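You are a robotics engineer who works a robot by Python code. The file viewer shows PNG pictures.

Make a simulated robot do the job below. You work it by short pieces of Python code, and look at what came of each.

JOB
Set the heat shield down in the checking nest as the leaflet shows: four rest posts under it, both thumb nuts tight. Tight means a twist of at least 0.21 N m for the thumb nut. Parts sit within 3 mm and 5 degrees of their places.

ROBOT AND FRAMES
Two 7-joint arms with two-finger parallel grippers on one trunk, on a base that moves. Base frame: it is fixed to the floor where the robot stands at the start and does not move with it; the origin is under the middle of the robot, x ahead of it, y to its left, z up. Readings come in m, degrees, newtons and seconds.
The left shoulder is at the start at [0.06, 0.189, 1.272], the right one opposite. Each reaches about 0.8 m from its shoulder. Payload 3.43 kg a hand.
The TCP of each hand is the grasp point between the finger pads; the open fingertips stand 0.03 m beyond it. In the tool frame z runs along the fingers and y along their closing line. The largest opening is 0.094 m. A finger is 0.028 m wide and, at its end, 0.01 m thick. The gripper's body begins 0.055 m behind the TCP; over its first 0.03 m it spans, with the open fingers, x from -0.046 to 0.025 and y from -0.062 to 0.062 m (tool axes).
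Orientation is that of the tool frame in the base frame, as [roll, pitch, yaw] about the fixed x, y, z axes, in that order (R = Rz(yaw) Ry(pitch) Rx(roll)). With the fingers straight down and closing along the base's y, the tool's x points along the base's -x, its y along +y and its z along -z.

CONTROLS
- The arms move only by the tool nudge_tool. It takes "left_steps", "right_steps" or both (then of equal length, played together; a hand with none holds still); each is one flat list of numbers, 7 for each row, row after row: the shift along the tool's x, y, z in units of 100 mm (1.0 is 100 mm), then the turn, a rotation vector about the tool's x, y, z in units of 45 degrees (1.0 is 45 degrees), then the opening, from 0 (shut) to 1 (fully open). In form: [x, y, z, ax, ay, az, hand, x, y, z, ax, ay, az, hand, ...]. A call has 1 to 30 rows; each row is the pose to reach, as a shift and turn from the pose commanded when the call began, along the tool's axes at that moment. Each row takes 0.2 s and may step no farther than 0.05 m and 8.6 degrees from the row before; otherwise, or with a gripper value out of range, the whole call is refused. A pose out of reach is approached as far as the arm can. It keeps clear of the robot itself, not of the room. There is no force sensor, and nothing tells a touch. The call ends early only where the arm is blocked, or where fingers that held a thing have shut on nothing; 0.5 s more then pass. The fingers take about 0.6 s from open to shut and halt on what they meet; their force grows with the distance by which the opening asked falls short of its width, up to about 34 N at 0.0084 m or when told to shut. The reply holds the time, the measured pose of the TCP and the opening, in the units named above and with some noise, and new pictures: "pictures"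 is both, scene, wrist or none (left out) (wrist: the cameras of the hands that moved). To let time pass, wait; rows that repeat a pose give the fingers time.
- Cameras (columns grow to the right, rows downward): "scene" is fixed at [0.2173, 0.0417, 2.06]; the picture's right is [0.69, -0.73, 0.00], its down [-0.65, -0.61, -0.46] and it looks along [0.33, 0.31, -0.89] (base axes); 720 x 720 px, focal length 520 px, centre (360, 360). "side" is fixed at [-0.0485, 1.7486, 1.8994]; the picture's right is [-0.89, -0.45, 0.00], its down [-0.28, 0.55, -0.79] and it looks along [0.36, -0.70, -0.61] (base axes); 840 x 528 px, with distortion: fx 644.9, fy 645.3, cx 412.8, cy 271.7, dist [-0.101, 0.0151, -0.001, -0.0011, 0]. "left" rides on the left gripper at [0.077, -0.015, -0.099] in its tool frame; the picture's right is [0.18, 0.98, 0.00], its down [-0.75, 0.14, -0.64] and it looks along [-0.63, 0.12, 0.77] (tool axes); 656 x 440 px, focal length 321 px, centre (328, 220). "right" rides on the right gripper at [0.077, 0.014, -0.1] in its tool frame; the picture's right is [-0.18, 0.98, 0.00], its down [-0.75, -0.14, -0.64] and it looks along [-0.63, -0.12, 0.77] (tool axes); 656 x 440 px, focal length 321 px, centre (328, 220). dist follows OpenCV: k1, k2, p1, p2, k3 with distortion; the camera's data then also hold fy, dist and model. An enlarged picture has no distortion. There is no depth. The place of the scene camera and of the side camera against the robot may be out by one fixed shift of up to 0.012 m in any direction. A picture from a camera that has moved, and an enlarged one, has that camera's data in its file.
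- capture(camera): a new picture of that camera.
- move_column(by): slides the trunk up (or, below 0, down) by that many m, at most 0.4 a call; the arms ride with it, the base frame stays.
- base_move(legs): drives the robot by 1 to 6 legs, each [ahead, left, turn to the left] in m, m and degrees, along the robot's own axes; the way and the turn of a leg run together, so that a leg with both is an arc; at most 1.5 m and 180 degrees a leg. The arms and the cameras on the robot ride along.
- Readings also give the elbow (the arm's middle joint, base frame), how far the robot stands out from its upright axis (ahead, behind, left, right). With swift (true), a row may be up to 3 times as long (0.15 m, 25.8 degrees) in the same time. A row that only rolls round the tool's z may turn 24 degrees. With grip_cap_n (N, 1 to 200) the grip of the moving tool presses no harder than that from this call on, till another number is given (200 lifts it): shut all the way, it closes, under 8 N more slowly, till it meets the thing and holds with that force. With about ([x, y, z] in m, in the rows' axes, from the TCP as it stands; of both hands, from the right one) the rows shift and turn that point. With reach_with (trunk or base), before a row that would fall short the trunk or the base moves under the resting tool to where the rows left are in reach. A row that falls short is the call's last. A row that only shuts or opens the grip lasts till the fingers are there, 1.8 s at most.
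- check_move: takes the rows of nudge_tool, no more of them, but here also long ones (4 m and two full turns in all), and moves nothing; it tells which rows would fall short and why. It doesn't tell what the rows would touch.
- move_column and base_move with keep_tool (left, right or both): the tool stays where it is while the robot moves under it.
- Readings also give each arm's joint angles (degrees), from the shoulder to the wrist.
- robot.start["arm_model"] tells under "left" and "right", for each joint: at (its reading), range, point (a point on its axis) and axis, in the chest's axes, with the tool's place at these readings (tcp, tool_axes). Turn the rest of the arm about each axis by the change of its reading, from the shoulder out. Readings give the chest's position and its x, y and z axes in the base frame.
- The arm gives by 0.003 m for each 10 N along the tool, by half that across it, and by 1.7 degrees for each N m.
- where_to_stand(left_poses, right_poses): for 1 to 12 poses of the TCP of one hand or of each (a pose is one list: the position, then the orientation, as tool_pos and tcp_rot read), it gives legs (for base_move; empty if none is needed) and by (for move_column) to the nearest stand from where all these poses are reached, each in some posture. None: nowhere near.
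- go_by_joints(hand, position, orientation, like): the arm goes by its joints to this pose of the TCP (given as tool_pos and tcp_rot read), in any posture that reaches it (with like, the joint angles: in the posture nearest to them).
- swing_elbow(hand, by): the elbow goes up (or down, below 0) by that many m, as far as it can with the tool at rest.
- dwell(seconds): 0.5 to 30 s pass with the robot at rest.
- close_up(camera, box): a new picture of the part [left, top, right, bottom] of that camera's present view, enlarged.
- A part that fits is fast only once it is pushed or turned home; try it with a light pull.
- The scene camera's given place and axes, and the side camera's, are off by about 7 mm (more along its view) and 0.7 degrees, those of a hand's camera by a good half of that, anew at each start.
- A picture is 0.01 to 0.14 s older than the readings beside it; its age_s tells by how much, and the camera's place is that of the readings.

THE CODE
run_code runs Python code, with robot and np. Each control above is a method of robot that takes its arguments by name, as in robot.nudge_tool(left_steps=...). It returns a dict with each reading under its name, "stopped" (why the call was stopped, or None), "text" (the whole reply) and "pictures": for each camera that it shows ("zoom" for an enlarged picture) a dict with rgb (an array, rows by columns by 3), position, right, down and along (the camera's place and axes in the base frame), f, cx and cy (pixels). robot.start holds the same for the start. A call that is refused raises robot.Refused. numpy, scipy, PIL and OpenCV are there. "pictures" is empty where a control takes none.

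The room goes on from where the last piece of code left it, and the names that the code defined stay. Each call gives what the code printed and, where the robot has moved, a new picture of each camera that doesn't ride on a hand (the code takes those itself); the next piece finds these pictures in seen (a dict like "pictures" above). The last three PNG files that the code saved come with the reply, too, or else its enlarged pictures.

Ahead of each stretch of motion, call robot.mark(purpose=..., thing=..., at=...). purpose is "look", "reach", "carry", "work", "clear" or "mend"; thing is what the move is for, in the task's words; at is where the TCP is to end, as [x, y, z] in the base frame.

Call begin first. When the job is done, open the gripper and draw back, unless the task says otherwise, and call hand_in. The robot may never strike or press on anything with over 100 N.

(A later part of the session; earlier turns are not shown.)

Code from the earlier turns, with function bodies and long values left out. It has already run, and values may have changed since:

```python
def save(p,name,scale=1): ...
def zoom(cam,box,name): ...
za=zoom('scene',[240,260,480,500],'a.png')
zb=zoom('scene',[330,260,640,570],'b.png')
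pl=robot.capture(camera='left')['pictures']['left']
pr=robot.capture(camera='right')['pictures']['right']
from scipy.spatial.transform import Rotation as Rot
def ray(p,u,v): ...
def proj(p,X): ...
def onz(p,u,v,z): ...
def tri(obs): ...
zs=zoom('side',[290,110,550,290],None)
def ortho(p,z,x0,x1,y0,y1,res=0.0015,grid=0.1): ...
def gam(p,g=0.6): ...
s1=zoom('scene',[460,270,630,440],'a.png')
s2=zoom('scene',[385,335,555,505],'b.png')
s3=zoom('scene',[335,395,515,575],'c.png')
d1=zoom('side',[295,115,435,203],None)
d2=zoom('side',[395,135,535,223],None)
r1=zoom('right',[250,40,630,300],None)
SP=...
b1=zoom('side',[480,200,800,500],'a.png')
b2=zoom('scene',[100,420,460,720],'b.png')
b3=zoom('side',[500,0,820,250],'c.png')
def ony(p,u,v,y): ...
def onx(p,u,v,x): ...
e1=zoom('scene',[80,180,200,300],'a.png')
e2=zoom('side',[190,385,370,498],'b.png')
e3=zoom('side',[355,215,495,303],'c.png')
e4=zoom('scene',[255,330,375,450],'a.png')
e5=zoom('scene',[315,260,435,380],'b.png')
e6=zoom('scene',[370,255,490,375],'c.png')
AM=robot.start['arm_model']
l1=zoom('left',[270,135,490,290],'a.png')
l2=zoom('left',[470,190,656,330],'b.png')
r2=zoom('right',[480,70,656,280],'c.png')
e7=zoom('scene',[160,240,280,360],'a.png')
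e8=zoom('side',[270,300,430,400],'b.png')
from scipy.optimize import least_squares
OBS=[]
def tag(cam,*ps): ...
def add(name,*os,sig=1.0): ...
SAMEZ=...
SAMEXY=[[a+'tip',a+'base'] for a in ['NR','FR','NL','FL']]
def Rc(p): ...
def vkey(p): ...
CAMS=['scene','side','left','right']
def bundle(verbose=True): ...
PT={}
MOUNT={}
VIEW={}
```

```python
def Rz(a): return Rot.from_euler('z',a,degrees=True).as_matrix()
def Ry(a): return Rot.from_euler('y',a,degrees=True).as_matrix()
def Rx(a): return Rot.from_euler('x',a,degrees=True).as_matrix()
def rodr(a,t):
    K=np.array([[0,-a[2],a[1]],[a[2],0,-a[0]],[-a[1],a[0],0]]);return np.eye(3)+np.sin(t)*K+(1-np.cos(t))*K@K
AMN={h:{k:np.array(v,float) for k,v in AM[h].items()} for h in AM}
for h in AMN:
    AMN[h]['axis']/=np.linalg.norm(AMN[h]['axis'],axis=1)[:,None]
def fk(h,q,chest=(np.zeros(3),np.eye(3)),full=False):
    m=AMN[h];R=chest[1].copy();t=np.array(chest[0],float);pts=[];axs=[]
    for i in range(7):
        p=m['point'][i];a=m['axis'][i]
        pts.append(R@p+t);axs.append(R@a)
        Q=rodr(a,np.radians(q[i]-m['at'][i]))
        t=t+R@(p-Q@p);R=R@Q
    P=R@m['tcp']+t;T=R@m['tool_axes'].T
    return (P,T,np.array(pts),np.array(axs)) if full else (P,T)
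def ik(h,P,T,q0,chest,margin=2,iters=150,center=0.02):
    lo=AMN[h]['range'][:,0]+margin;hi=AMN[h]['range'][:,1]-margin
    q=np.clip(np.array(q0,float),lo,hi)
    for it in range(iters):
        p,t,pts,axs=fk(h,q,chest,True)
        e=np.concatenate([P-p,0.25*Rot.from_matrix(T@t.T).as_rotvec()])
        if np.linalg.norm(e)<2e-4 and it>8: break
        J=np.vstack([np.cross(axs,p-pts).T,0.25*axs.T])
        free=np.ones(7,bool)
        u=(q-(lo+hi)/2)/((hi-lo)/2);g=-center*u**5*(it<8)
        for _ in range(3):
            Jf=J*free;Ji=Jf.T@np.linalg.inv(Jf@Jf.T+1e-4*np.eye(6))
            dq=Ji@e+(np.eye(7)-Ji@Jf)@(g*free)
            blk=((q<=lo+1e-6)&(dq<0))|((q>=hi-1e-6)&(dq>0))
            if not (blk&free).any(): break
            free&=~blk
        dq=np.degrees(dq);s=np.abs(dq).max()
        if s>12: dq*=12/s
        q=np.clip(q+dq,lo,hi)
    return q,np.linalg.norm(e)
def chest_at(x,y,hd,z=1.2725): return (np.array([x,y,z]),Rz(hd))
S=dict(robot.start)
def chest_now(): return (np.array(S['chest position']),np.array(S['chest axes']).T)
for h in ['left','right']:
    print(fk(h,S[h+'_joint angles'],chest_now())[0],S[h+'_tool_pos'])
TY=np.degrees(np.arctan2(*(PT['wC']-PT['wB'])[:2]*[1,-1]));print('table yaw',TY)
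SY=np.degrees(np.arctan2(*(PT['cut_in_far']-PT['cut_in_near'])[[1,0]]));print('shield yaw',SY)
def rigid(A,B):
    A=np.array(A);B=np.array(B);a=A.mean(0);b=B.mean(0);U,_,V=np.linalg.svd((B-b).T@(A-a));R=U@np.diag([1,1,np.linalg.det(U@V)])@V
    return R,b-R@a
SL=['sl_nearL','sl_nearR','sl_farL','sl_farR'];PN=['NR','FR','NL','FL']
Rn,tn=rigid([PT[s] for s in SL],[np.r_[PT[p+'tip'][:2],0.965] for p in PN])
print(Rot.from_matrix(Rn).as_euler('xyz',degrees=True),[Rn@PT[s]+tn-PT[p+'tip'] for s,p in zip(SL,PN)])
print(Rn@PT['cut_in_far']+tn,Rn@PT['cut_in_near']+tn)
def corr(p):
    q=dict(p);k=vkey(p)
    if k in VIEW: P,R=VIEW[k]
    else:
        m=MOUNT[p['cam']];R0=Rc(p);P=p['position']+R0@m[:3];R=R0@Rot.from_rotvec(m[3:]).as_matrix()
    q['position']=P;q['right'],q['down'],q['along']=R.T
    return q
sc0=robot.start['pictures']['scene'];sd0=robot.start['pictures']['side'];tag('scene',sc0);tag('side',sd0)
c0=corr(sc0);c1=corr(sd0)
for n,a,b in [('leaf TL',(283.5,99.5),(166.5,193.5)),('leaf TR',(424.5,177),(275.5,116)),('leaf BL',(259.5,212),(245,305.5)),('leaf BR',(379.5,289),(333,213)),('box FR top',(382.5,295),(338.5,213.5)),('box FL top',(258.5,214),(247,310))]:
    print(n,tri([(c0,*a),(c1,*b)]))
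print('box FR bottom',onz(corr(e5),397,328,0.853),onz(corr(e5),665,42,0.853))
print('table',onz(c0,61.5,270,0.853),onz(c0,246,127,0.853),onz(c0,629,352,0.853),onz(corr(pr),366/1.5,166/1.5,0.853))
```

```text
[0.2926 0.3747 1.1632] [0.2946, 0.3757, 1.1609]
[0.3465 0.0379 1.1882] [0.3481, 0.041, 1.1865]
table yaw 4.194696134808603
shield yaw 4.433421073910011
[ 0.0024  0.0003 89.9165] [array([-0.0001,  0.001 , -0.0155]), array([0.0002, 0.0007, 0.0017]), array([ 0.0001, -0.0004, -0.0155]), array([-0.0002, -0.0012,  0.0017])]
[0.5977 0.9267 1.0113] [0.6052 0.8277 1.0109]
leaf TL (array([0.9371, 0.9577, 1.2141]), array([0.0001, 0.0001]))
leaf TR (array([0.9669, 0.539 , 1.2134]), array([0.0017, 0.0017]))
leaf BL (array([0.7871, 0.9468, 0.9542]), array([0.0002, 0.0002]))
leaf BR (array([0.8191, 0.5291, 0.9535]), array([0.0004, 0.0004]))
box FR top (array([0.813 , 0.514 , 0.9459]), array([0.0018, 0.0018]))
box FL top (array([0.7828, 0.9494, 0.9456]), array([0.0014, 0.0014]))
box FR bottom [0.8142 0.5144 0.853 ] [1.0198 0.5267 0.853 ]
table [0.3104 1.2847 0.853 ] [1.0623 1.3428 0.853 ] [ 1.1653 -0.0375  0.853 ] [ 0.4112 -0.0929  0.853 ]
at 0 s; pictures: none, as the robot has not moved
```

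```python
g1=zoom('side',[480,50,660,190],None);save(gam(g1,0.7),'a.png',1.5)
g2=zoom('scene',[350,500,490,640],None);save(gam(g2,0.7),'b.png')
g3=zoom('scene',[180,370,300,490],None);save(gam(g3,0.7),'c.png')
tag('side',g1);tag('scene',g2,g3)
P,T,pts,axs=fk('left',S['left_joint angles'],chest_now(),True)
print(proj(corr(g1),np.vstack([pts[4:],P]))*1.5, 'mm/px',1e3*((P-g1['position'])@g1['along'])/g1['f']/1.5)
print(proj(corr(g3),np.vstack([pts[4:],P])))
P,T,pts,axs=fk('right',S['right_joint angles'],chest_now(),True)
print(proj(corr(g2),np.vstack([pts[4:],P,pr['position']])), 'mm/px',1e3*((pts[5]-g2['position'])@g2['along'])/g2['f'])
```

```text
[[ 885.5978 -188.7344]
 [ 548.1622  188.3827]
 [ 524.8882  350.7112]
 [ 483.9262  638.2272]] mm/px 0.44150683585134093
[[-64.3527 551.8823]
 [251.4374 230.4274]
 [317.2464 332.5109]
 [418.8347 490.5675]]
[[519.559  978.2495]
 [434.366  240.7386]
 [400.4574 277.5939]
 [349.6445 332.8136]
 [155.5464 472.668 ]] mm/px 0.23767524311017615
at 0 s; pictures: a.png, b.png, c.png
```

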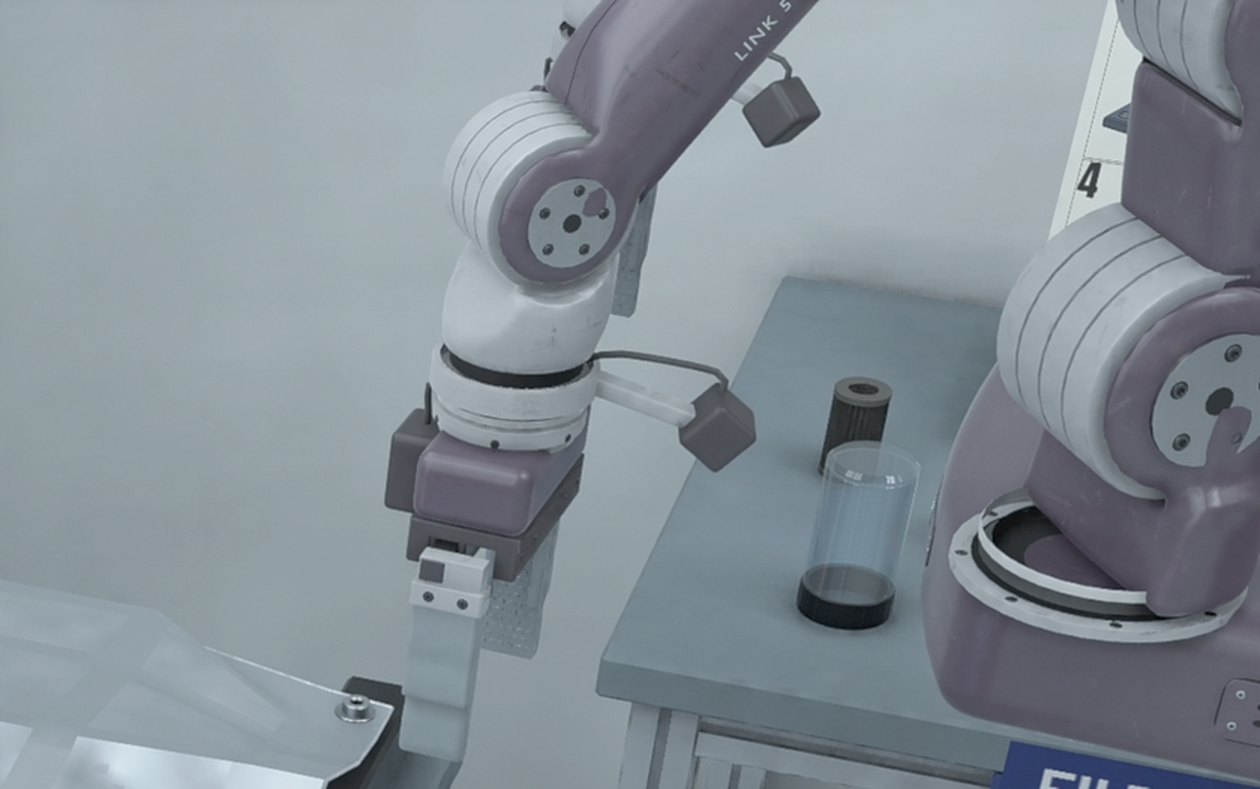

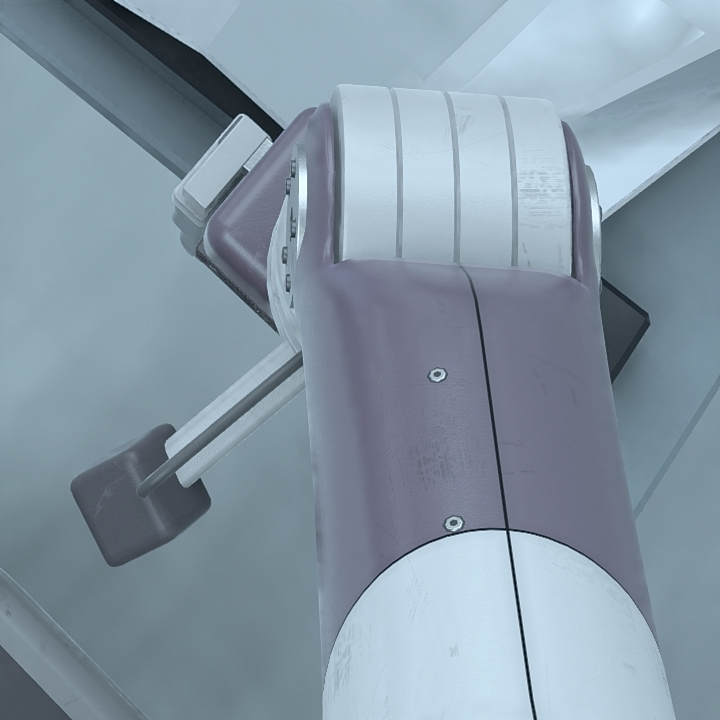

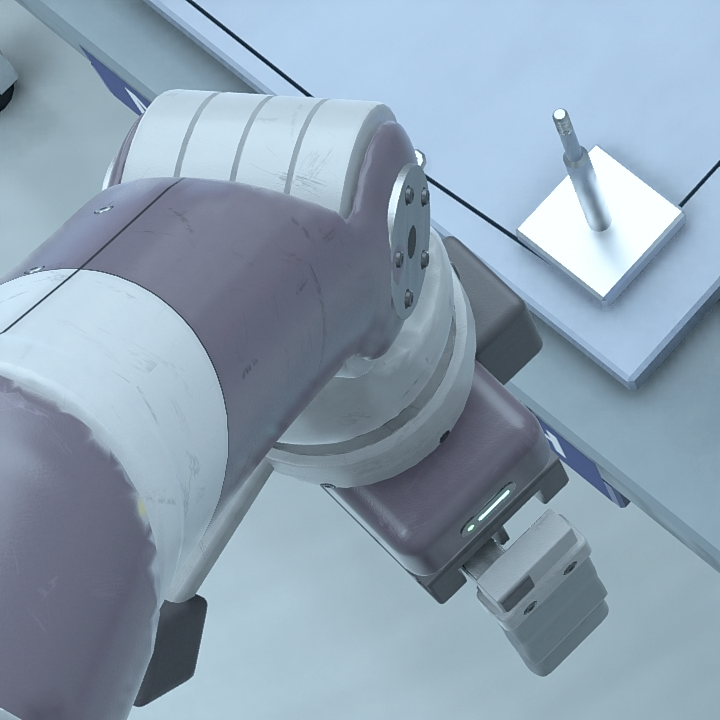

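```python
from scipy.spatial.transform import Slerp
DOWN=np.diag([-1.,1,-1])
def TOOL(yaw=0,tilt=0,roll=0): # tilt>0: fingers lean outward along the yaw direction
    return Rz(yaw)@Ry(-tilt)@DOWN@Rz(roll)
def rd(h): return np.array(S[h+'_tool_pos']),Rot.from_euler('xyz',S[h+'_tcp_rot'],degrees=True).as_matrix()
CMD={h:[np.array(S[h+'_tool_pos']),DOWN.copy(),1.0] for h in ['left','right']}
CM={'left':(DOWN.T@(pl['position']-CMD['left'][0])*0.3+0.7*np.array([.077,-.0145,-.0995]),DOWN.T@Rc(pl)),
    'right':(DOWN.T@(pr['position']-CMD['right'][0])*0.3+0.7*np.array([.077,.0143,-.1]),DOWN.T@Rc(pr))}
def tool_from(p):
    t,Rm=CM[p['cam']];R=Rc(p)@Rm.T;return p['position']-R@t,R
CMD['left'][0]=tool_from(pl)[0];CMD['right'][0]=tool_from(pr)[0]
def cap(c,name=None,scale=1):
    p=robot.capture(camera=c)['pictures'][c];p['cam']=c
    if name: save(p,name,scale)
    return p
def zoom(cam,box,name=None,scale=1):
    z=robot.close_up(camera=cam,box=[int(round(b)) for b in box])['pictures']['zoom'];z['cam']=cam
    if name: save(z,name,scale)
    return z
SZ={'scene':(720,720),'side':(840,528),'left':(656,440),'right':(656,440)}
def zat(cam,X,mag=6,name=None,scale=1):
    p=corr(cap(cam));u,v=proj(p,X);W,H=SZ[cam];w=W/mag;h=H/mag
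    l=np.clip(u-w/2,0,W-w);t=np.clip(v-h/2,0,H-h)
    return zoom(cam,[l,t,l+w,t+h],name,scale)
def path(start,wps,v=0.04,w=7.0,blend=0.04,nmin=2,ease=True):
    """poses (P,R,g) sampled per row along a corner-rounded path"""
    K=[start]+[list(x) for x in wps]
    for i in range(1,len(K)):
        K[i]=[np.array(K[i][0],float) if K[i][0] is not None else K[i-1][0],K[i][1] if K[i][1] is not None else K[i-1][1],K[i][2] if K[i][2] is not None else K[i-1][2]]
    L=[max(np.linalg.norm(b[0]-a[0])/v,np.degrees(Rot.from_matrix(a[1].T@b[1]).magnitude())/w,1e-3) for a,b in zip(K,K[1:])]
    s=np.r_[0,np.cumsum(L)];sl=Slerp(s,Rot.from_matrix([k[1] for k in K]));PP=np.array([k[0] for k in K]);G=[k[2] for k in K]
    tot=s[-1];ta=min(2.0,max(tot,1e-3)) if ease else 1e-6
    n=max(nmin,int(np.ceil(tot+ta-1e-4)));ta=min(ta if not ease else 2.0,n/2);vm=tot/(n-ta)
    out=[]
    for i in range(1,n+1):
        x=vm*i*i/(2*ta) if i<ta else (tot-vm*(n-i)**2/(2*ta) if i>n-ta else vm*(i-ta/2))
        x=min(max(x,0),tot);b=min(blend/v,x,tot-x);xs=np.clip(x+np.linspace(-b,b,9),0,tot)
        out.append((np.array([np.interp(xs,s,PP[:,j]).mean() for j in range(3)]),sl(xs).mean().as_matrix(),float(np.interp(x,s,G))))
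    return out
def rows(h,poses):
    P0,R0,_=CMD[h];o=[];prev=np.zeros(3)
    for P,R,g in poses:
        rv=Rot.from_matrix(R0.T@R).as_rotvec();a=np.linalg.norm(rv)
        if a>1e-6: rv=min([rv*(1+2*np.pi*j/a) for j in (-1,0,1)],key=lambda c:np.linalg.norm(c-prev))
        prev=rv
        o+=list(R0.T@(P-P0)*10)+list(np.degrees(rv)/45)+[g]
    return [float(x) for x in o]
LOG=[]
def upd(r):
    for k_,v_ in r.items():
        if k_!='pictures': S[k_]=v_
    if r['stopped']: print('STOPPED:',r['stopped']);print(r['text'])
def status(h):
    P,R=tool_from(cap(h));Pr,Rr=rd(h);LOG.append((h,CMD[h][0].copy(),CMD[h][1].copy(),P,R,Pr,Rr))
    print(h,'t',S['clock'],'P',P,'P-cmd mm',((P-CMD[h][0])*1e3).round(1),'rot',np.degrees(Rot.from_matrix(R@CMD[h][1].T).as_rotvec()).round(2),'| read-P',((Pr-P)*1e3).round(1),np.degrees(Rot.from_matrix(Rr@R.T).as_rotvec()).round(2),'w',S[h+'_width'],'q',S[h+'_joint angles'],'chest z',S['chest position'][2])
    return P,R
def play(h,poses,**kw):
    for i in range(0,len(poses),30):
        ch=poses[i:i+30]
        r=robot.nudge_tool(**{h+'_steps':rows(h,ch)},**kw);upd(r);CMD[h]=list(ch[-1])
        if r['stopped']: break
    status(h);return r
def go(h,wps,kw={},**k): return play(h,path(CMD[h],wps,**k),**kw)
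def chk(h,wps,**k):
    ps=path(CMD[h],wps,**k)
    if len(ps)>30: ps=[ps[i] for i in np.linspace(0,len(ps)-1,30).round().astype(int)]
    print(len(ps),robot.check_move(**{h+'_steps':rows(h,ps)})['text'])
def at(n,z,d=(0,0)): return np.array([PT[n][0]+d[0],PT[n][1]+d[1],z])
def mark(p,t,a): robot.mark(purpose=p,thing=t,at=[float(x) for x in a])
chk('left',[(at('blue1',1.02),None,.6),(at('blue1',.925),None,.6),(at('blue1',1.07),None,.6),(at('NRtip',1.07),None,.6),(at('NRtip',.947),None,.6)],blend=0)
for tilt in (0,10,20):
    chk('left',[(at('NRtip',1.03),None,.6),(at('blue2',1.0),TOOL(0,tilt),.6),(at('blue2',.925),None,.6),(at('blue2',1.09),None,.6)],blend=0)
```

```text
19 every row is in reach
19 left hand would fall short: row 17, 18, 19 (row 17: joint 6 at its end (1 is at the shoulder); short by 0.034 m and 0.0 degrees; the last pose is in reach with the trunk moved by 0.1 m; with reach_with the robot looks for a place from which the rows are in reach)
19 every row is in reach
19 every row is in reach
at 0 s; pictures: scene, side
```

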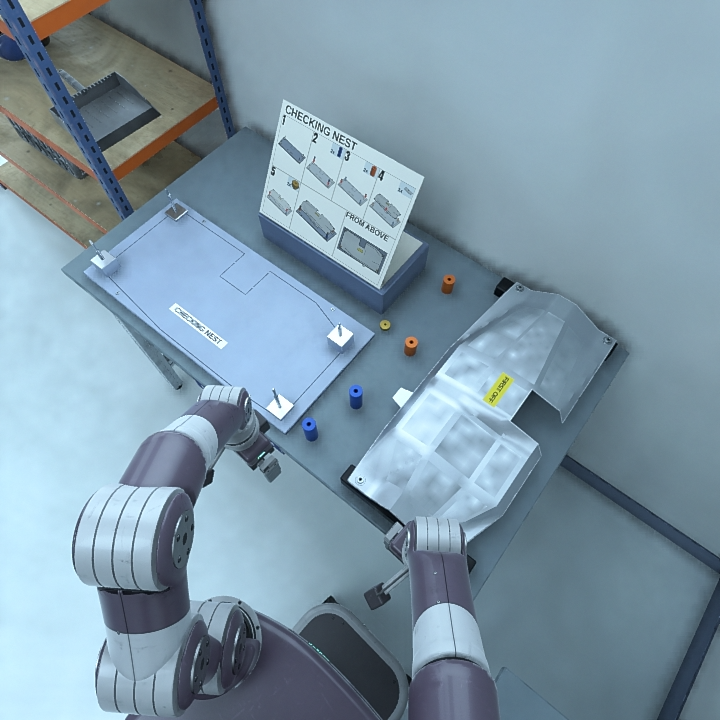

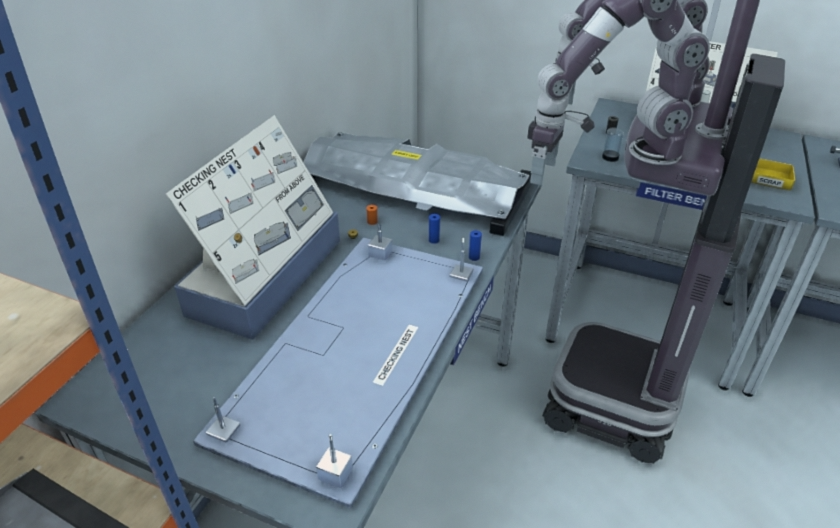

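```python
mark('reach','blue rest post',at('blue1',.925))
r=go('left',[(at('blue1',1.03),None,.65),(at('blue1',.985),None,.65)])
print(r['text'])
p=cap('left','a.png',2)
c=corr(p)
for n in ['blue1','blue2','NRtip','NRbase','scrNR','sl_nearL']: print(n,proj(c,PT[n])*2)
```

```text
left t 2.8 P [0.4443 0.4089 0.9886] P-cmd mm [-1.2 -2.1  3.6] rot [0.04 0.18 0.15] | read-P [ 1.2  2.5 -0.4] [-0.04  0.02 -0.05] w 0.0607 q [29.8, 41.6, 31.6, 74.3, -0.3, 32.6, -29.4] chest z 1.272
clock: 2.8
left_tool_pos: [0.4455, 0.4114, 0.9882]
left_tcp_rot: [-180.0, -0.2, -179.9]
left_width: 0.0607
left_joint angles: [29.8, 41.6, 31.6, 74.3, -0.3, 32.6, -29.4]
left_elbow: [0.291, 0.3225, 1.4024]
right_tool_pos: [0.3479, 0.0409, 1.1868]
right_tcp_rot: [-179.9, -0.1, -180.0]
right_width: 0.0939
right_joint angles: [-38.4, 15.0, 11.7, 106.2, 0.0, 47.1, 38.5]
right_elbow: [0.1697, -0.1025, 1.5523]
left joints allow a turn about the tool's z of: [140.0, -200.0]
trunk travel left (down, up): [-0.844, 0.146]
robot x, y, heading: [0.0031, 0.0032, 0.0]
stands out: [0.5, 0.23, 0.461, 0.279]
chest position: [0.0032, 0.0019, 1.272]
chest axes: [[1.0, 0.0, -0.0016], [0.0, 1.0, -0.0014], [0.0016, 0.0014, 1.0]]
blue1 [663.7642 286.3372]
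blue2 [540.7076 583.9122]
NRtip [1128.391   451.8414]
NRbase [955.6356 250.7385]
scrNR [1213.4317  192.3299]
sl_nearL [ 7.8724 94.2628]
at 3 s; pictures: scene, side, a.png
```

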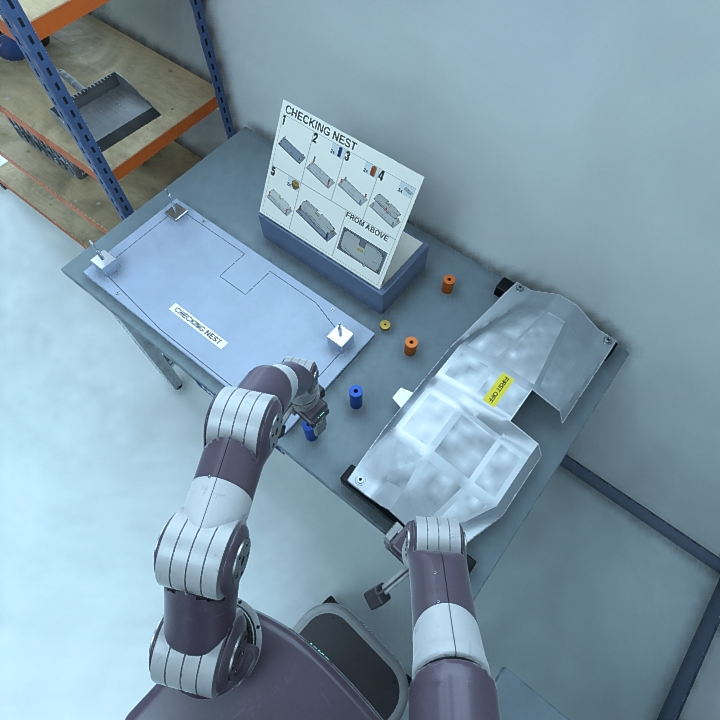

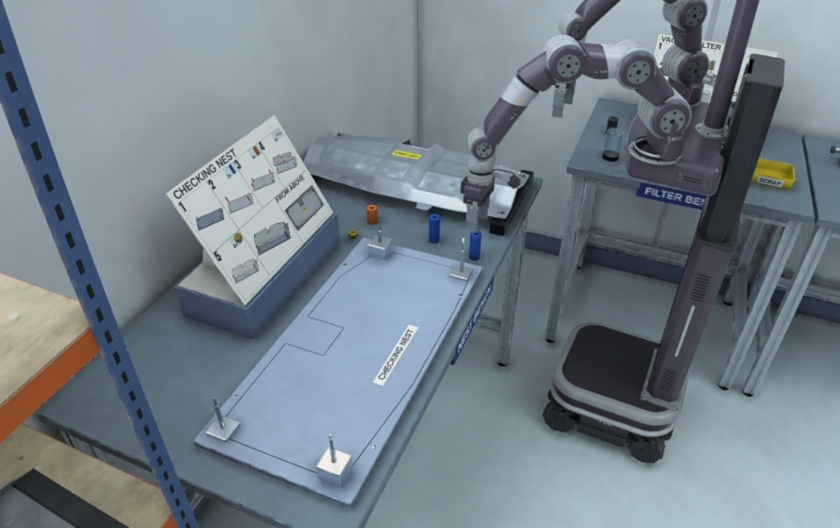

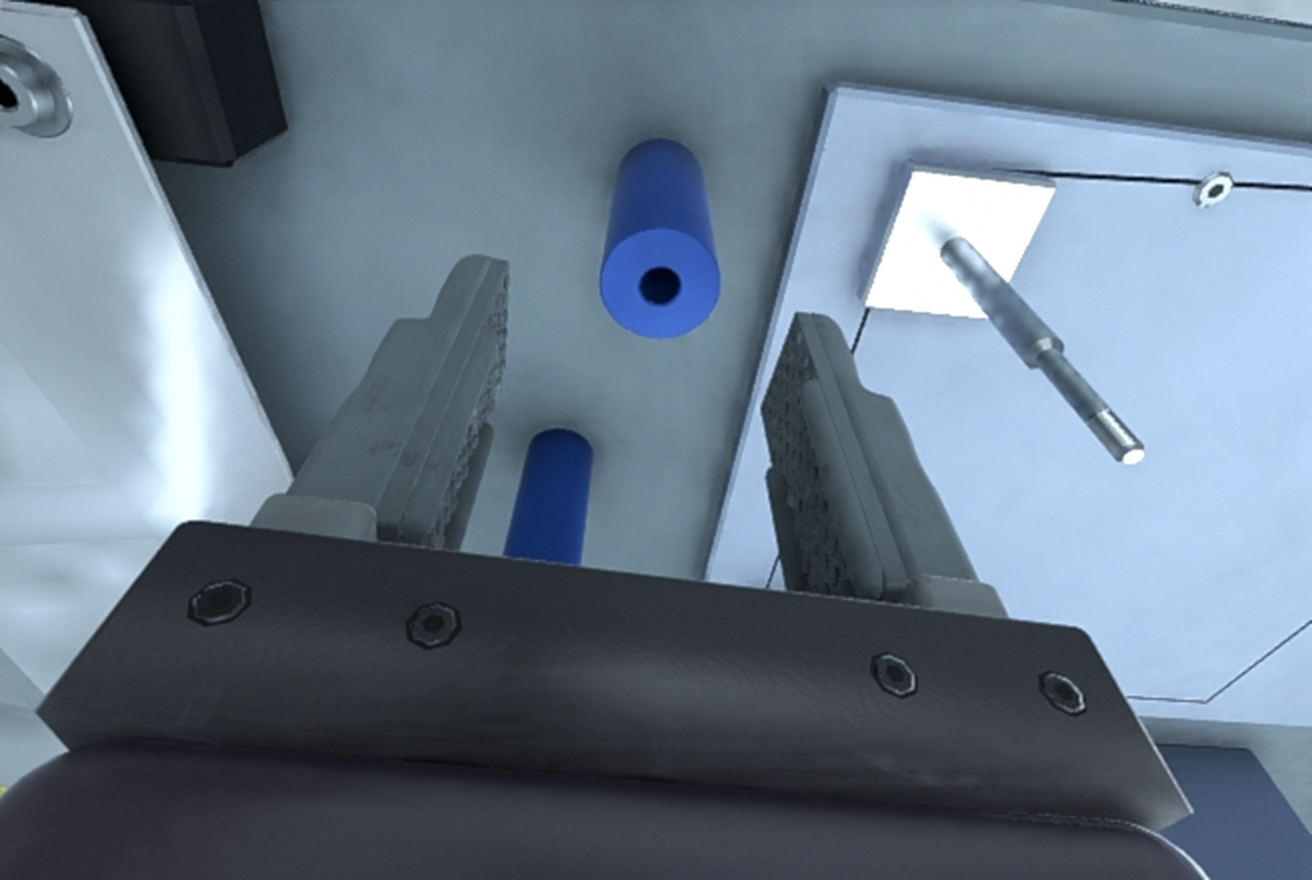

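```python
pr2=cap('right');print(pr2['position']-pr['position'],pr2['along']-pr['along'])
def montage(zs_,name,size=440,cols=3):
    """crop size x size about given centres; returns pics in montage coordinates"""
    n=len(zs_);R_=(n+cols-1)//cols;im=np.zeros((R_*size,min(n,cols)*size,3),np.uint8);out=[]
    for i,(z,(u,v)) in enumerate(zs_):
        H,W=z['rgb'].shape[:2];l=int(np.clip(u-size/2,0,W-size));t=int(np.clip(v-size/2,0,H-size))
        ox,oy=(i%cols)*size,(i//cols)*size
        im[oy:oy+size,ox:ox+size]=z['rgb'][t:t+size,l:l+size]
        q=dict(z);q['cx']=z['cx']-l+ox;q['cy']=z['cy']-t+oy;out.append(q)
    for q in out: q['rgb']=im
    save(im,name);return out
def look(items,name='a.png',size=440,cols=3):
    zz=[]
    for cam,n,mag in items:
        X=PT[n] if isinstance(n,str) else n
        z=zat(cam,X,mag);zz.append((z,proj(corr(z),X)))
    o=montage(zz,name,size,cols)
    for (cam,n,mag),q in zip(items,o): print(cam,n,proj(corr(q),PT[n] if isinstance(n,str) else n).round(1))
    return o
M1=look([('left','blue1',4),('left','NRtip',4),('left','NRbase',4),('left','scrNR',4),('left','corner_nearL',4),('scene','NRbase',6)])
```

```text
[0.     0.     0.0003] [-0.0008 -0.0009 -0.0005]
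left blue1 [220.5 220.7]
left NRtip [660.6 219.7]
left NRbase [1100.2  221.5]
left scrNR [242.7 660.7]
left corner_nearL [610.6 468.9]
scene NRbase [1100.4  660.4]
at 3 s; pictures: a.png
```

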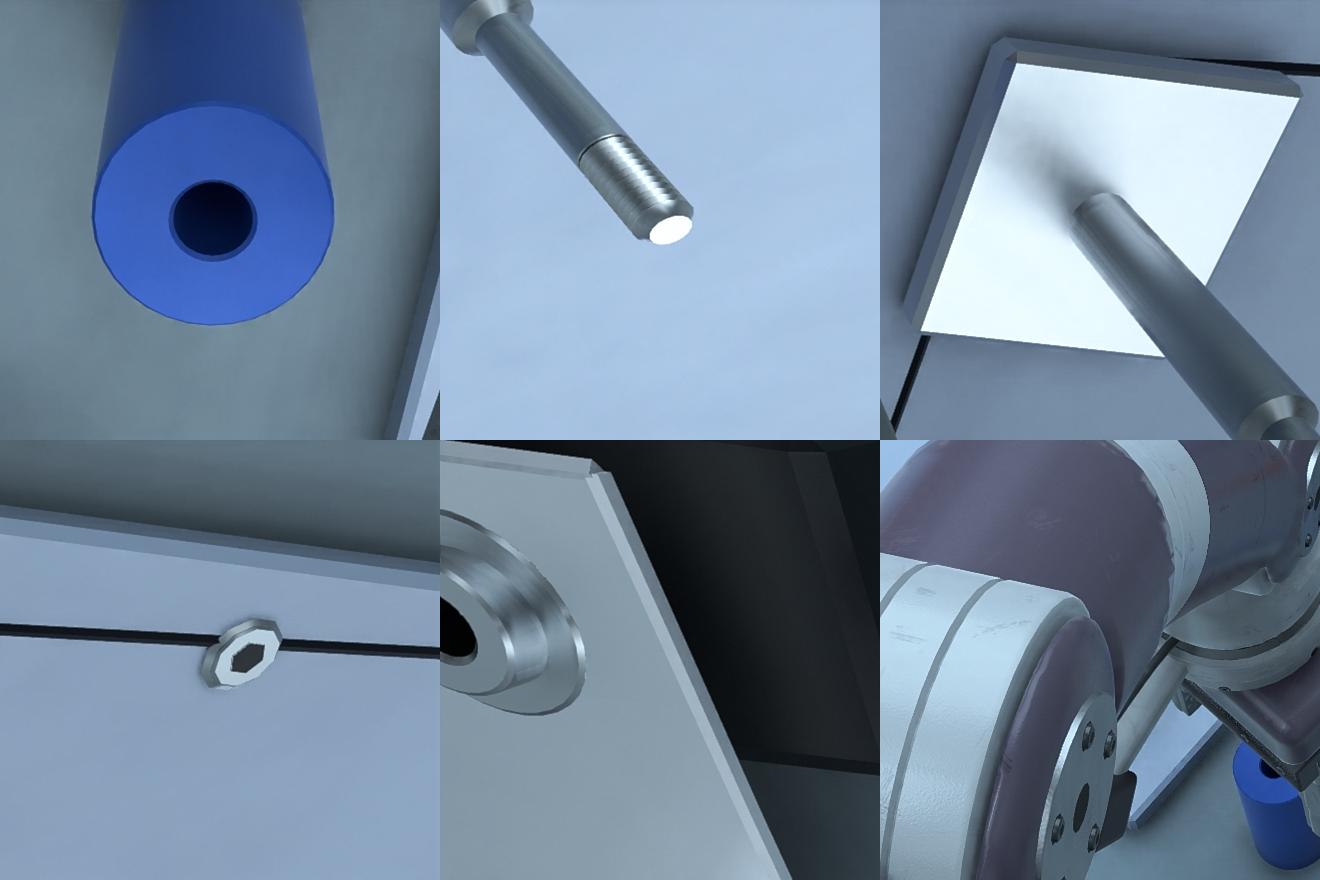

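```python
add('blue1',(M1[0],213,220.5));add('NRtip',(M1[1],670.5,230));add('scrNR',(M1[3],248,657.5))
add('NRp1',(M1[2],1016,63),(l1,727/2,153/2),sig=1.5);add('NRp2',(M1[2],1300,98),(l1,919/2,174/2),sig=1.5);add('NRp3',(M1[2],921,331),(l1,684/2,316/2),sig=1.5)
add('nD',(p,1207/2,702/2),sig=0.7)
SAMEZ[5]+=['NRp1','NRp2','NRp3']
bundle()
for n in ['blue1','blue2','NRtip','NRbase','NRp1','NRp2','NRp3']: print(n,PT[n])
def toolcam(p):
    """picture with pose in the tool frame"""
    q=dict(p);t,Rm=CM[p['cam']];m=MOUNT[p['cam']]
    q['position']=t+Rm@m[:3];q['right'],q['down'],q['along']=(Rm@Rot.from_rotvec(m[3:]).as_matrix()).T;return q
def true_tool(p):
    c=corr(p);t=toolcam(p);R=Rc(c)@Rc(t).T;return c['position']-R@t['position'],R
P,R=true_tool(p);print(P,np.degrees(Rot.from_matrix(R@DOWN.T).as_rotvec()))
w=S['left_width']
M2=look([('left',P+R@[.014,-w/2,.03],4),('left',P+R@[.014,w/2,.03],4),('side',P+R@[0,0,.03],6)])
t=toolcam(p)
for uv in [(219,602),(433,624),(894,676),(1063,693)]: print(onx(t,uv[0]/2,uv[1]/2,0.025))
```

```text
rms 0.2589348056621579
scene [ 2.027  -2.5456 13.6524] [0.0086 0.2365 0.8338]
side [ 1.6378 -6.6332  0.0735] [ 0.0044 -0.0633 -0.0324]
left [0.1973 0.1707 3.1324] [-0.19   -0.1566 -0.2038]
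right [-0.2972 -1.2804 -4.2242] [ 0.1425 -0.1218 -0.1573]
blue1 [0.4445 0.4102 0.9319]
blue2 [0.5772 0.3876 0.9319]
NRtip [0.4392 0.5114 0.9831]
NRbase [0.4392 0.5114 0.8774]
NRp1 [0.4178 0.4859 0.8774]
NRp2 [0.4144 0.5326 0.8774]
NRp3 [0.4645 0.4896 0.8774]
[0.4443 0.4093 0.9883] [0.0552 0.1815 0.1282]
left [0.4303 0.3789 0.9583] [220.4 221.7]
left [0.4302 0.4396 0.9584] [660.8 219.4]
side [0.4442 0.4093 0.9583] [1100.1  220.2]
[ 0.025  -0.0409 -0.0655]
[ 0.025  -0.0237 -0.0654]
[ 0.025   0.0182 -0.0656]
[ 0.025   0.0355 -0.0654]
at 3 s; pictures: a.png
```

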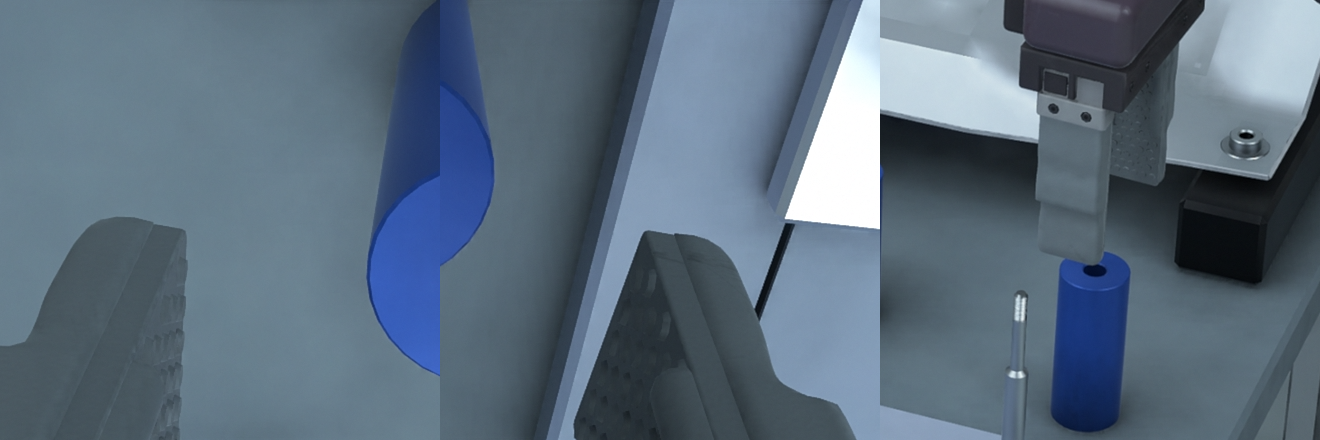

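```python
Pr,Rr=true_tool(pr2);wr=S['right_width']
M3=look([('right',Pr+Rr@[0,-wr/2,.03],4),('right',Pr+Rr@[0,wr/2,.03],4),('left',P+R@[0,w/2,.03],4)],'a.png')
save(gam(pr2,0.7),'b.png',2)
save(gam(pl,0.7),'c.png',2)
```

```text
right [ 0.3485 -0.0069  1.1571] [220.4 219.4]
right [0.3485 0.087  1.157 ] [660.9 218.4]
left [0.4442 0.4397 0.9583] [1100.3  221.3]
at 3 s; pictures: a.png, b.png, c.png
```

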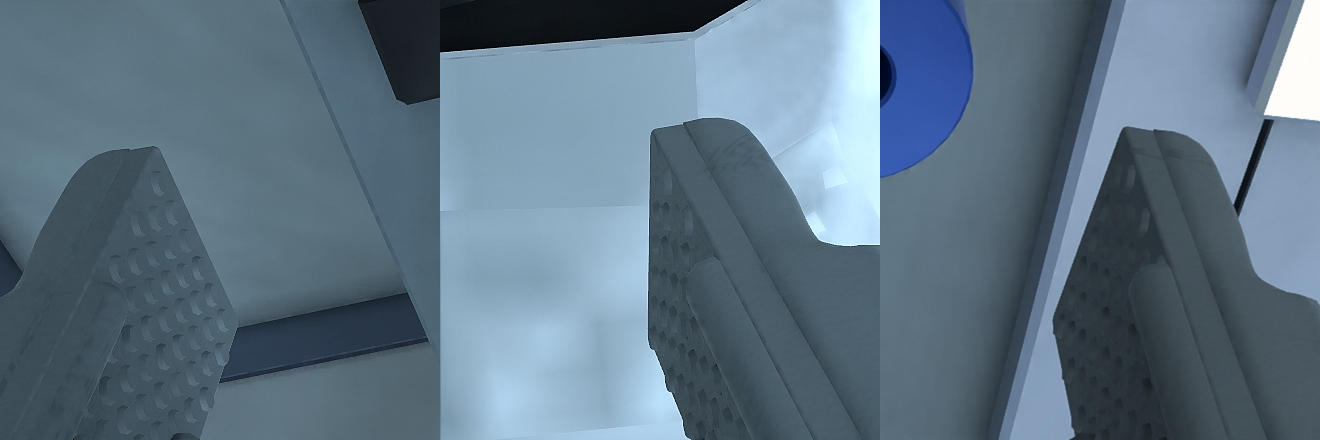

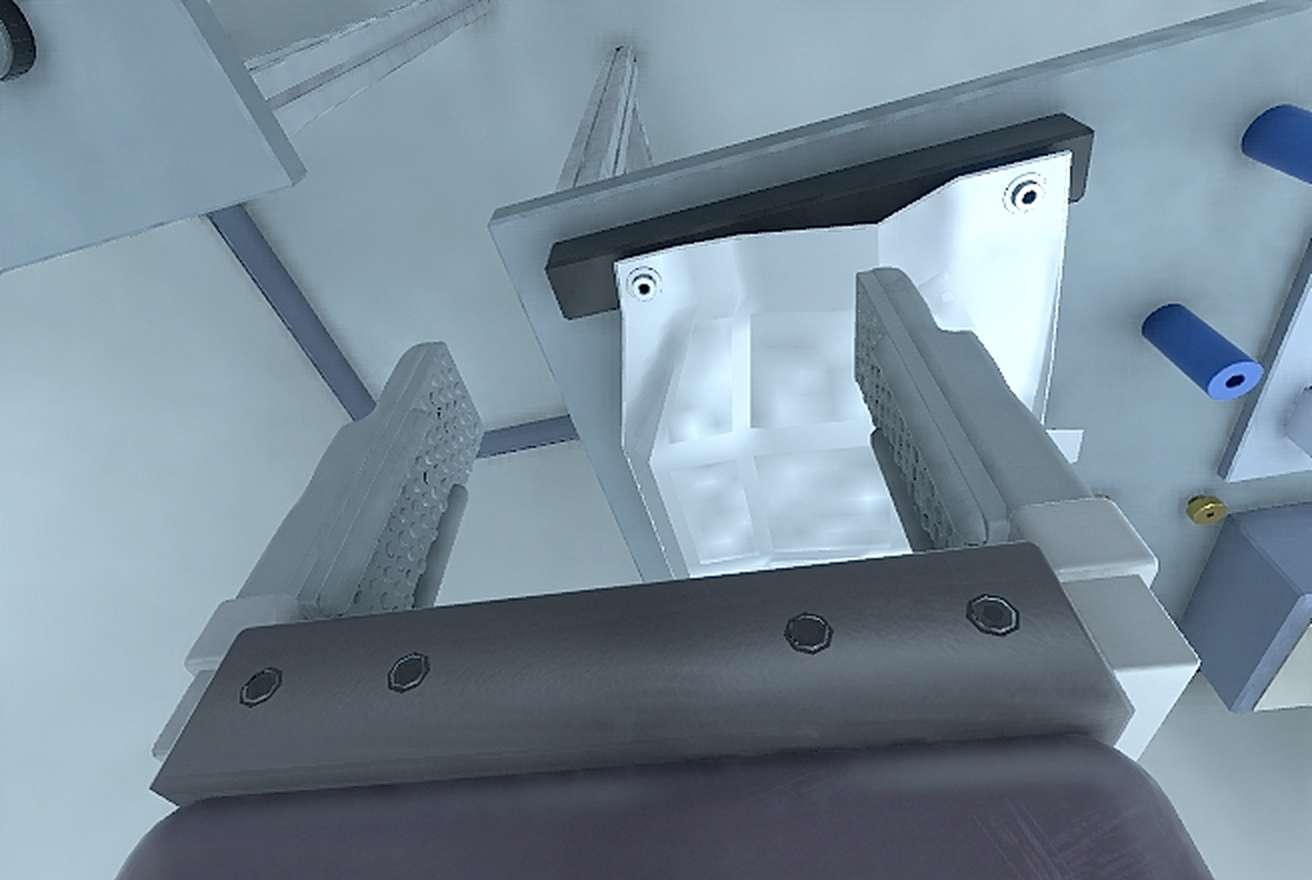

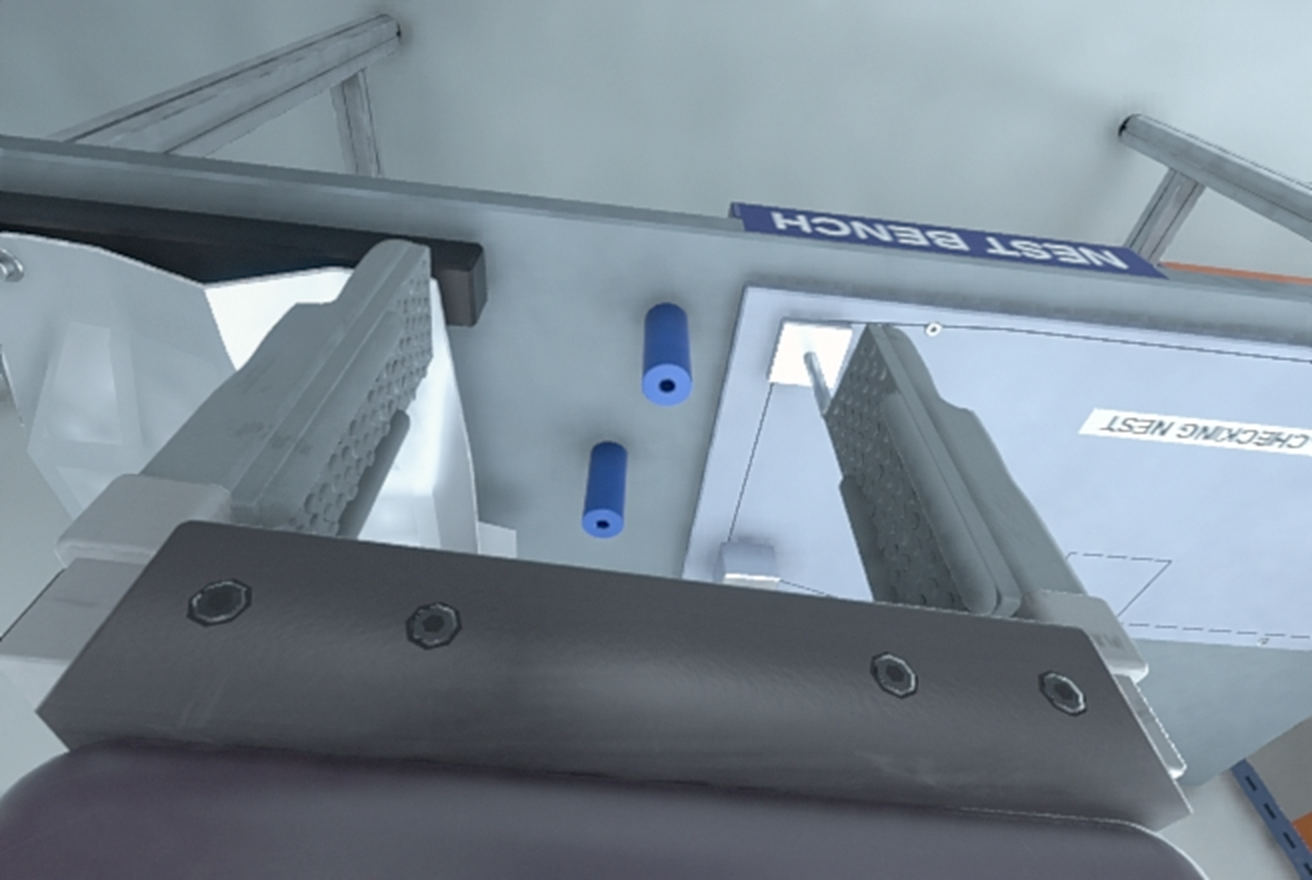

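```python
TOBS=[] # (pic,u,v,sigma,kind,args)
def tip(pic,u,v,sx,sy,w,sig=2): TOBS.append((pic,u,v,sig,'tip',(sx,sy,w)))
tip(M2[0],187,230,1,-1,.0607);tip(M2[1],646,230,1,1,.0607);tip(M3[2],1052,322,-1,1,.0607)
tip(l1,961/2,152/2,1,1,.0939);tip(l1,838/2,421/2,-1,1,.0939);tip(pl,430/2,246/2,1,-1,.0939,1)
tip(M3[0],157,146,1,-1,.0939);tip(M3[0],239,322,-1,-1,.0939);tip(M3[1],651,130,1,1,.0939);tip(M3[1],648,342,-1,1,.0939)
for pic,L in [(pl,[(219,602),(433,624),(894,676),(1063,693)]),(pr2,[(261,687),(408,672),(808,633),(993,614)])]:
    for (u,v),a in zip(L,[(-1,1),(-1,0),(1,0),(1,1)]): TOBS.append((pic,u/2,v/2,.6,'scr',a))
STAND=[0]
def bundle(verbose=True):
    names=sorted({o[0] for o in OBS});ni={n:i for i,n in enumerate(names)}
    views={}
    for o in OBS: views.setdefault(vkey(o[1]),o[1])
    vk=list(views);vi={k:i for i,k in enumerate(vk)}
    X0=[]
    for n in names:
        os=[(corr(o[1]),o[2],o[3]) for o in OBS if o[0]==n]
        X0.append(PT[n] if n in PT else (tri(os)[0] if len({vkey(o[0]) for o in os})>1 else onz(*os[0],0.9)))
    nv=len(vk);ns=STAND[0]+1
    VP=np.array([views[k]['position'] for k in vk]);VR=np.array([Rc(views[k]) for k in vk]);VC=np.array([CAMS.index(k[0]) for k in vk]);VS=np.array([views[k].get('stand',0) for k in vk])
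    oi=np.array([ni[o[0]] for o in OBS]);ov=np.array([vi[vkey(o[1])] for o in OBS])
    oxy=np.array([[(o[2]-o[1]['cx'])/o[1]['f'],(o[3]-o[1]['cy'])/o[1]['f']] for o in OBS]);ow=np.array([o[1]['f']/o[4] for o in OBS])
    sm=np.array([[.006,.006,.009]+[np.radians(.5)]*3]*2+[[.003,.003,.004]+[np.radians(.3)]*3]*2)
    sv=np.array([.0004]*3+[np.radians(.08)]*3)
    t0=np.array([.0137,.03,0,.023,.02,.04,-.065]);ts=np.array([.0006,.0005,.001,.003,.01,.01,.01]);ss=np.array([.003,.003,np.radians(.2)])
    n0=31+3*ns
    def unpack(x):
        m=x[:24].reshape(4,6)*sm;tp=t0+ts*x[24:31];st=x[31:n0].reshape(ns,3)*ss;st[0]=0;v=x[n0:n0+6*nv].reshape(nv,6)*sv;X=x[n0+6*nv:].reshape(-1,3)*1e-3
        d=m[VC]+v
        P=VP+np.einsum('nij,nj->ni',VR,d[:,:3]);R=VR@Rot.from_rotvec(d[:,3:]).as_matrix()
        Q=Rot.from_rotvec(st[VS,2:]*[0,0,1]).as_matrix();P=np.einsum('nij,nj->ni',Q,P-PIV)+PIV+st[VS]*[1,1,0];R=Q@R
        return m,P,R,X,tp,st
    def res(x):
        m,P,R,X,tp,st=unpack(x)
        c=np.einsum('nji,nj->ni',R[ov],X[oi]-P[ov])
        r=[((c[:,:2]/c[:,2:]-oxy)*ow[:,None]).ravel()]
        tc={h:(CM[h][0]+CM[h][1]@m[CAMS.index(h),:3],CM[h][1]@Rot.from_rotvec(m[CAMS.index(h),3:]).as_matrix()) for h in CM}
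        for pic,u,v,sg,kind,a in TOBS:
            Y=np.array([a[0]*tp[0],a[1]*(a[2]/2+tp[2]),tp[1]] if kind=='tip' else [tp[3],a[0]*tp[4+a[1]],tp[6]])
            c=tc[pic['cam']][1].T@(Y-tc[pic['cam']][0]);r.append((c[:2]/c[2]*pic['f']+[pic['cx']-u,pic['cy']-v])/sg)
        r.append(x[:n0+6*nv])
        for g in SAMEZ:
            z=X[[ni[n] for n in g if n in ni],2]
            if len(z)>1: r.append((z-z.mean())/1e-4)
        for a,b in SAMEXY: r.append((X[ni[a],:2]-X[ni[b],:2])/1e-4)
        return np.concatenate(r)
    s=least_squares(res,np.concatenate([np.zeros(n0+6*nv),np.ravel(X0)*1e3]),method='lm',ftol=1e-6,xtol=1e-8)
    m,P,R,X,tp,st=unpack(s.x)
    for n in names: PT[n]=X[ni[n]]
    for i,c in enumerate(CAMS): MOUNT[c]=m[i]
    for k in vk: VIEW[k]=(P[vi[k]],R[vi[k]])
    for i in range(ns): STOFF[i]=st[i]
    rr=s.fun[:2*len(OBS)].reshape(-1,2);rt=s.fun[2*len(OBS):2*len(OBS)+2*len(TOBS)]
    if verbose:
        print('rms %.2f tool rms %.2f'%(rr.std(),rt.std()),tp,'view rms',s.x[n0:n0+6*nv].reshape(nv,6).std(0).round(2))
        for o,r in zip(OBS,rr):
            if np.abs(r).max()>2: print('  out',o[0],o[1]['cam'],r)
        print(' | '.join('%s %s %s'%(c,(MOUNT[c][:3]*1e3).round(1),np.degrees(MOUNT[c][3:]).round(2)) for c in CAMS))
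        if ns>1: print('stands',(st*[1e3,1e3,57.3]).round(2).tolist())
PIV=np.array([.3,.6,0]);STOFF={}
def corr(p):
    q=dict(p);k=vkey(p)
    if k in VIEW: P,R=VIEW[k]
    else:
        m=MOUNT[p['cam']];R0=Rc(p);P=p['position']+R0@m[:3];R=R0@Rot.from_rotvec(m[3:]).as_matrix()
        st=STOFF.get(p.get('stand',0),np.zeros(3));Q=Rz(np.degrees(st[2]));P=Q@(P-PIV)+PIV+st*[1,1,0];R=Q@R
    q['position']=P;q['right'],q['down'],q['along']=R.T
    return q
import time;t_=time.time();bundle();print(time.time()-t_)
P,R=true_tool(p);print(P,np.degrees(Rot.from_matrix(R@DOWN.T).as_rotvec()))
for n in ['blue1','blue2','NRtip','NRbase','nA']: print(n,PT[n])
```

```text
rms 0.27 tool rms 0.54 [ 0.0139  0.0299  0.0009  0.0246  0.0216  0.0394 -0.0642] view rms [0.34 0.12 0.28 0.11 0.07 0.25]
scene [-0.6 -3.2 14.4] [-0.01  0.25  0.87] | side [ 1.6 -5.3 -1.2] [-0.01 -0.06 -0.02] | left [ 2.8 -0.5  2.9] [-0.17 -0.19 -0.19] | right [ 1.9 -4.2 -5.4] [-0.05 -0.18 -0.23]
0.47910523414611816
[0.4443 0.4091 0.9884] [0.0564 0.1825 0.1313]
blue1 [0.4433 0.4124 0.9315]
blue2 [0.5759 0.3898 0.9315]
NRtip [0.438  0.5136 0.9829]
NRbase [0.438  0.5136 0.877 ]
nA [0.6946 0.9326 0.8675]
at 3 s; pictures: none, as the robot has not moved
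```

```python
def cap(c,name=None,scale=1):
    p=robot.capture(camera=c)['pictures'][c];p['cam']=c;p['stand']=STAND[0]
    if name: save(p,name,scale)
    return p
def zoom(cam,box,name=None,scale=1):
    z=robot.close_up(camera=cam,box=[int(round(b)) for b in box])['pictures']['zoom'];z['cam']=cam;z['stand']=STAND[0]
    if name: save(z,name,scale)
    return z
def sync(h):
    P,R=true_tool(cap(h));CMD[h][0]=P.copy();return P,R
def grip(h,g,n=1,**kw): return play(h,[(CMD[h][0],CMD[h][1],g)]*n,**kw)
sync('left')
ps=path(CMD['left'],[(at('blue1',.965),None,None),(at('blue1',.927),None,None)],v=0.03)
r=play('left',ps+[(ps[-1][0],ps[-1][1],0.0)],grip_cap_n=15)
P,R=true_tool(cap('left'));print(P)
M4=look([('left','blue1',2.5),('side','blue1',6),('left','NRp3',3)])
p=cap('left','b.png',1.5)
```

```text
left t 5.8 P [0.4429 0.4145 0.9262] P-cmd mm [-0.4  2.1 -0.8] rot [0.12 0.06 0.12] | read-P [ 1.2 -1.  -0.6] [-0.02  0.04 -0.02] w 0.0317 q [30.2, 51.2, 32.5, 68.5, -0.4, 27.8, -29.8] chest z 1.272
[0.4429 0.4145 0.9262]
left blue1 [220.6 220.6]
side blue1 [660.4 220.3]
left NRp3 [1100.   219.2]
at 6 s; pictures: scene, side, a.png, b.png
```

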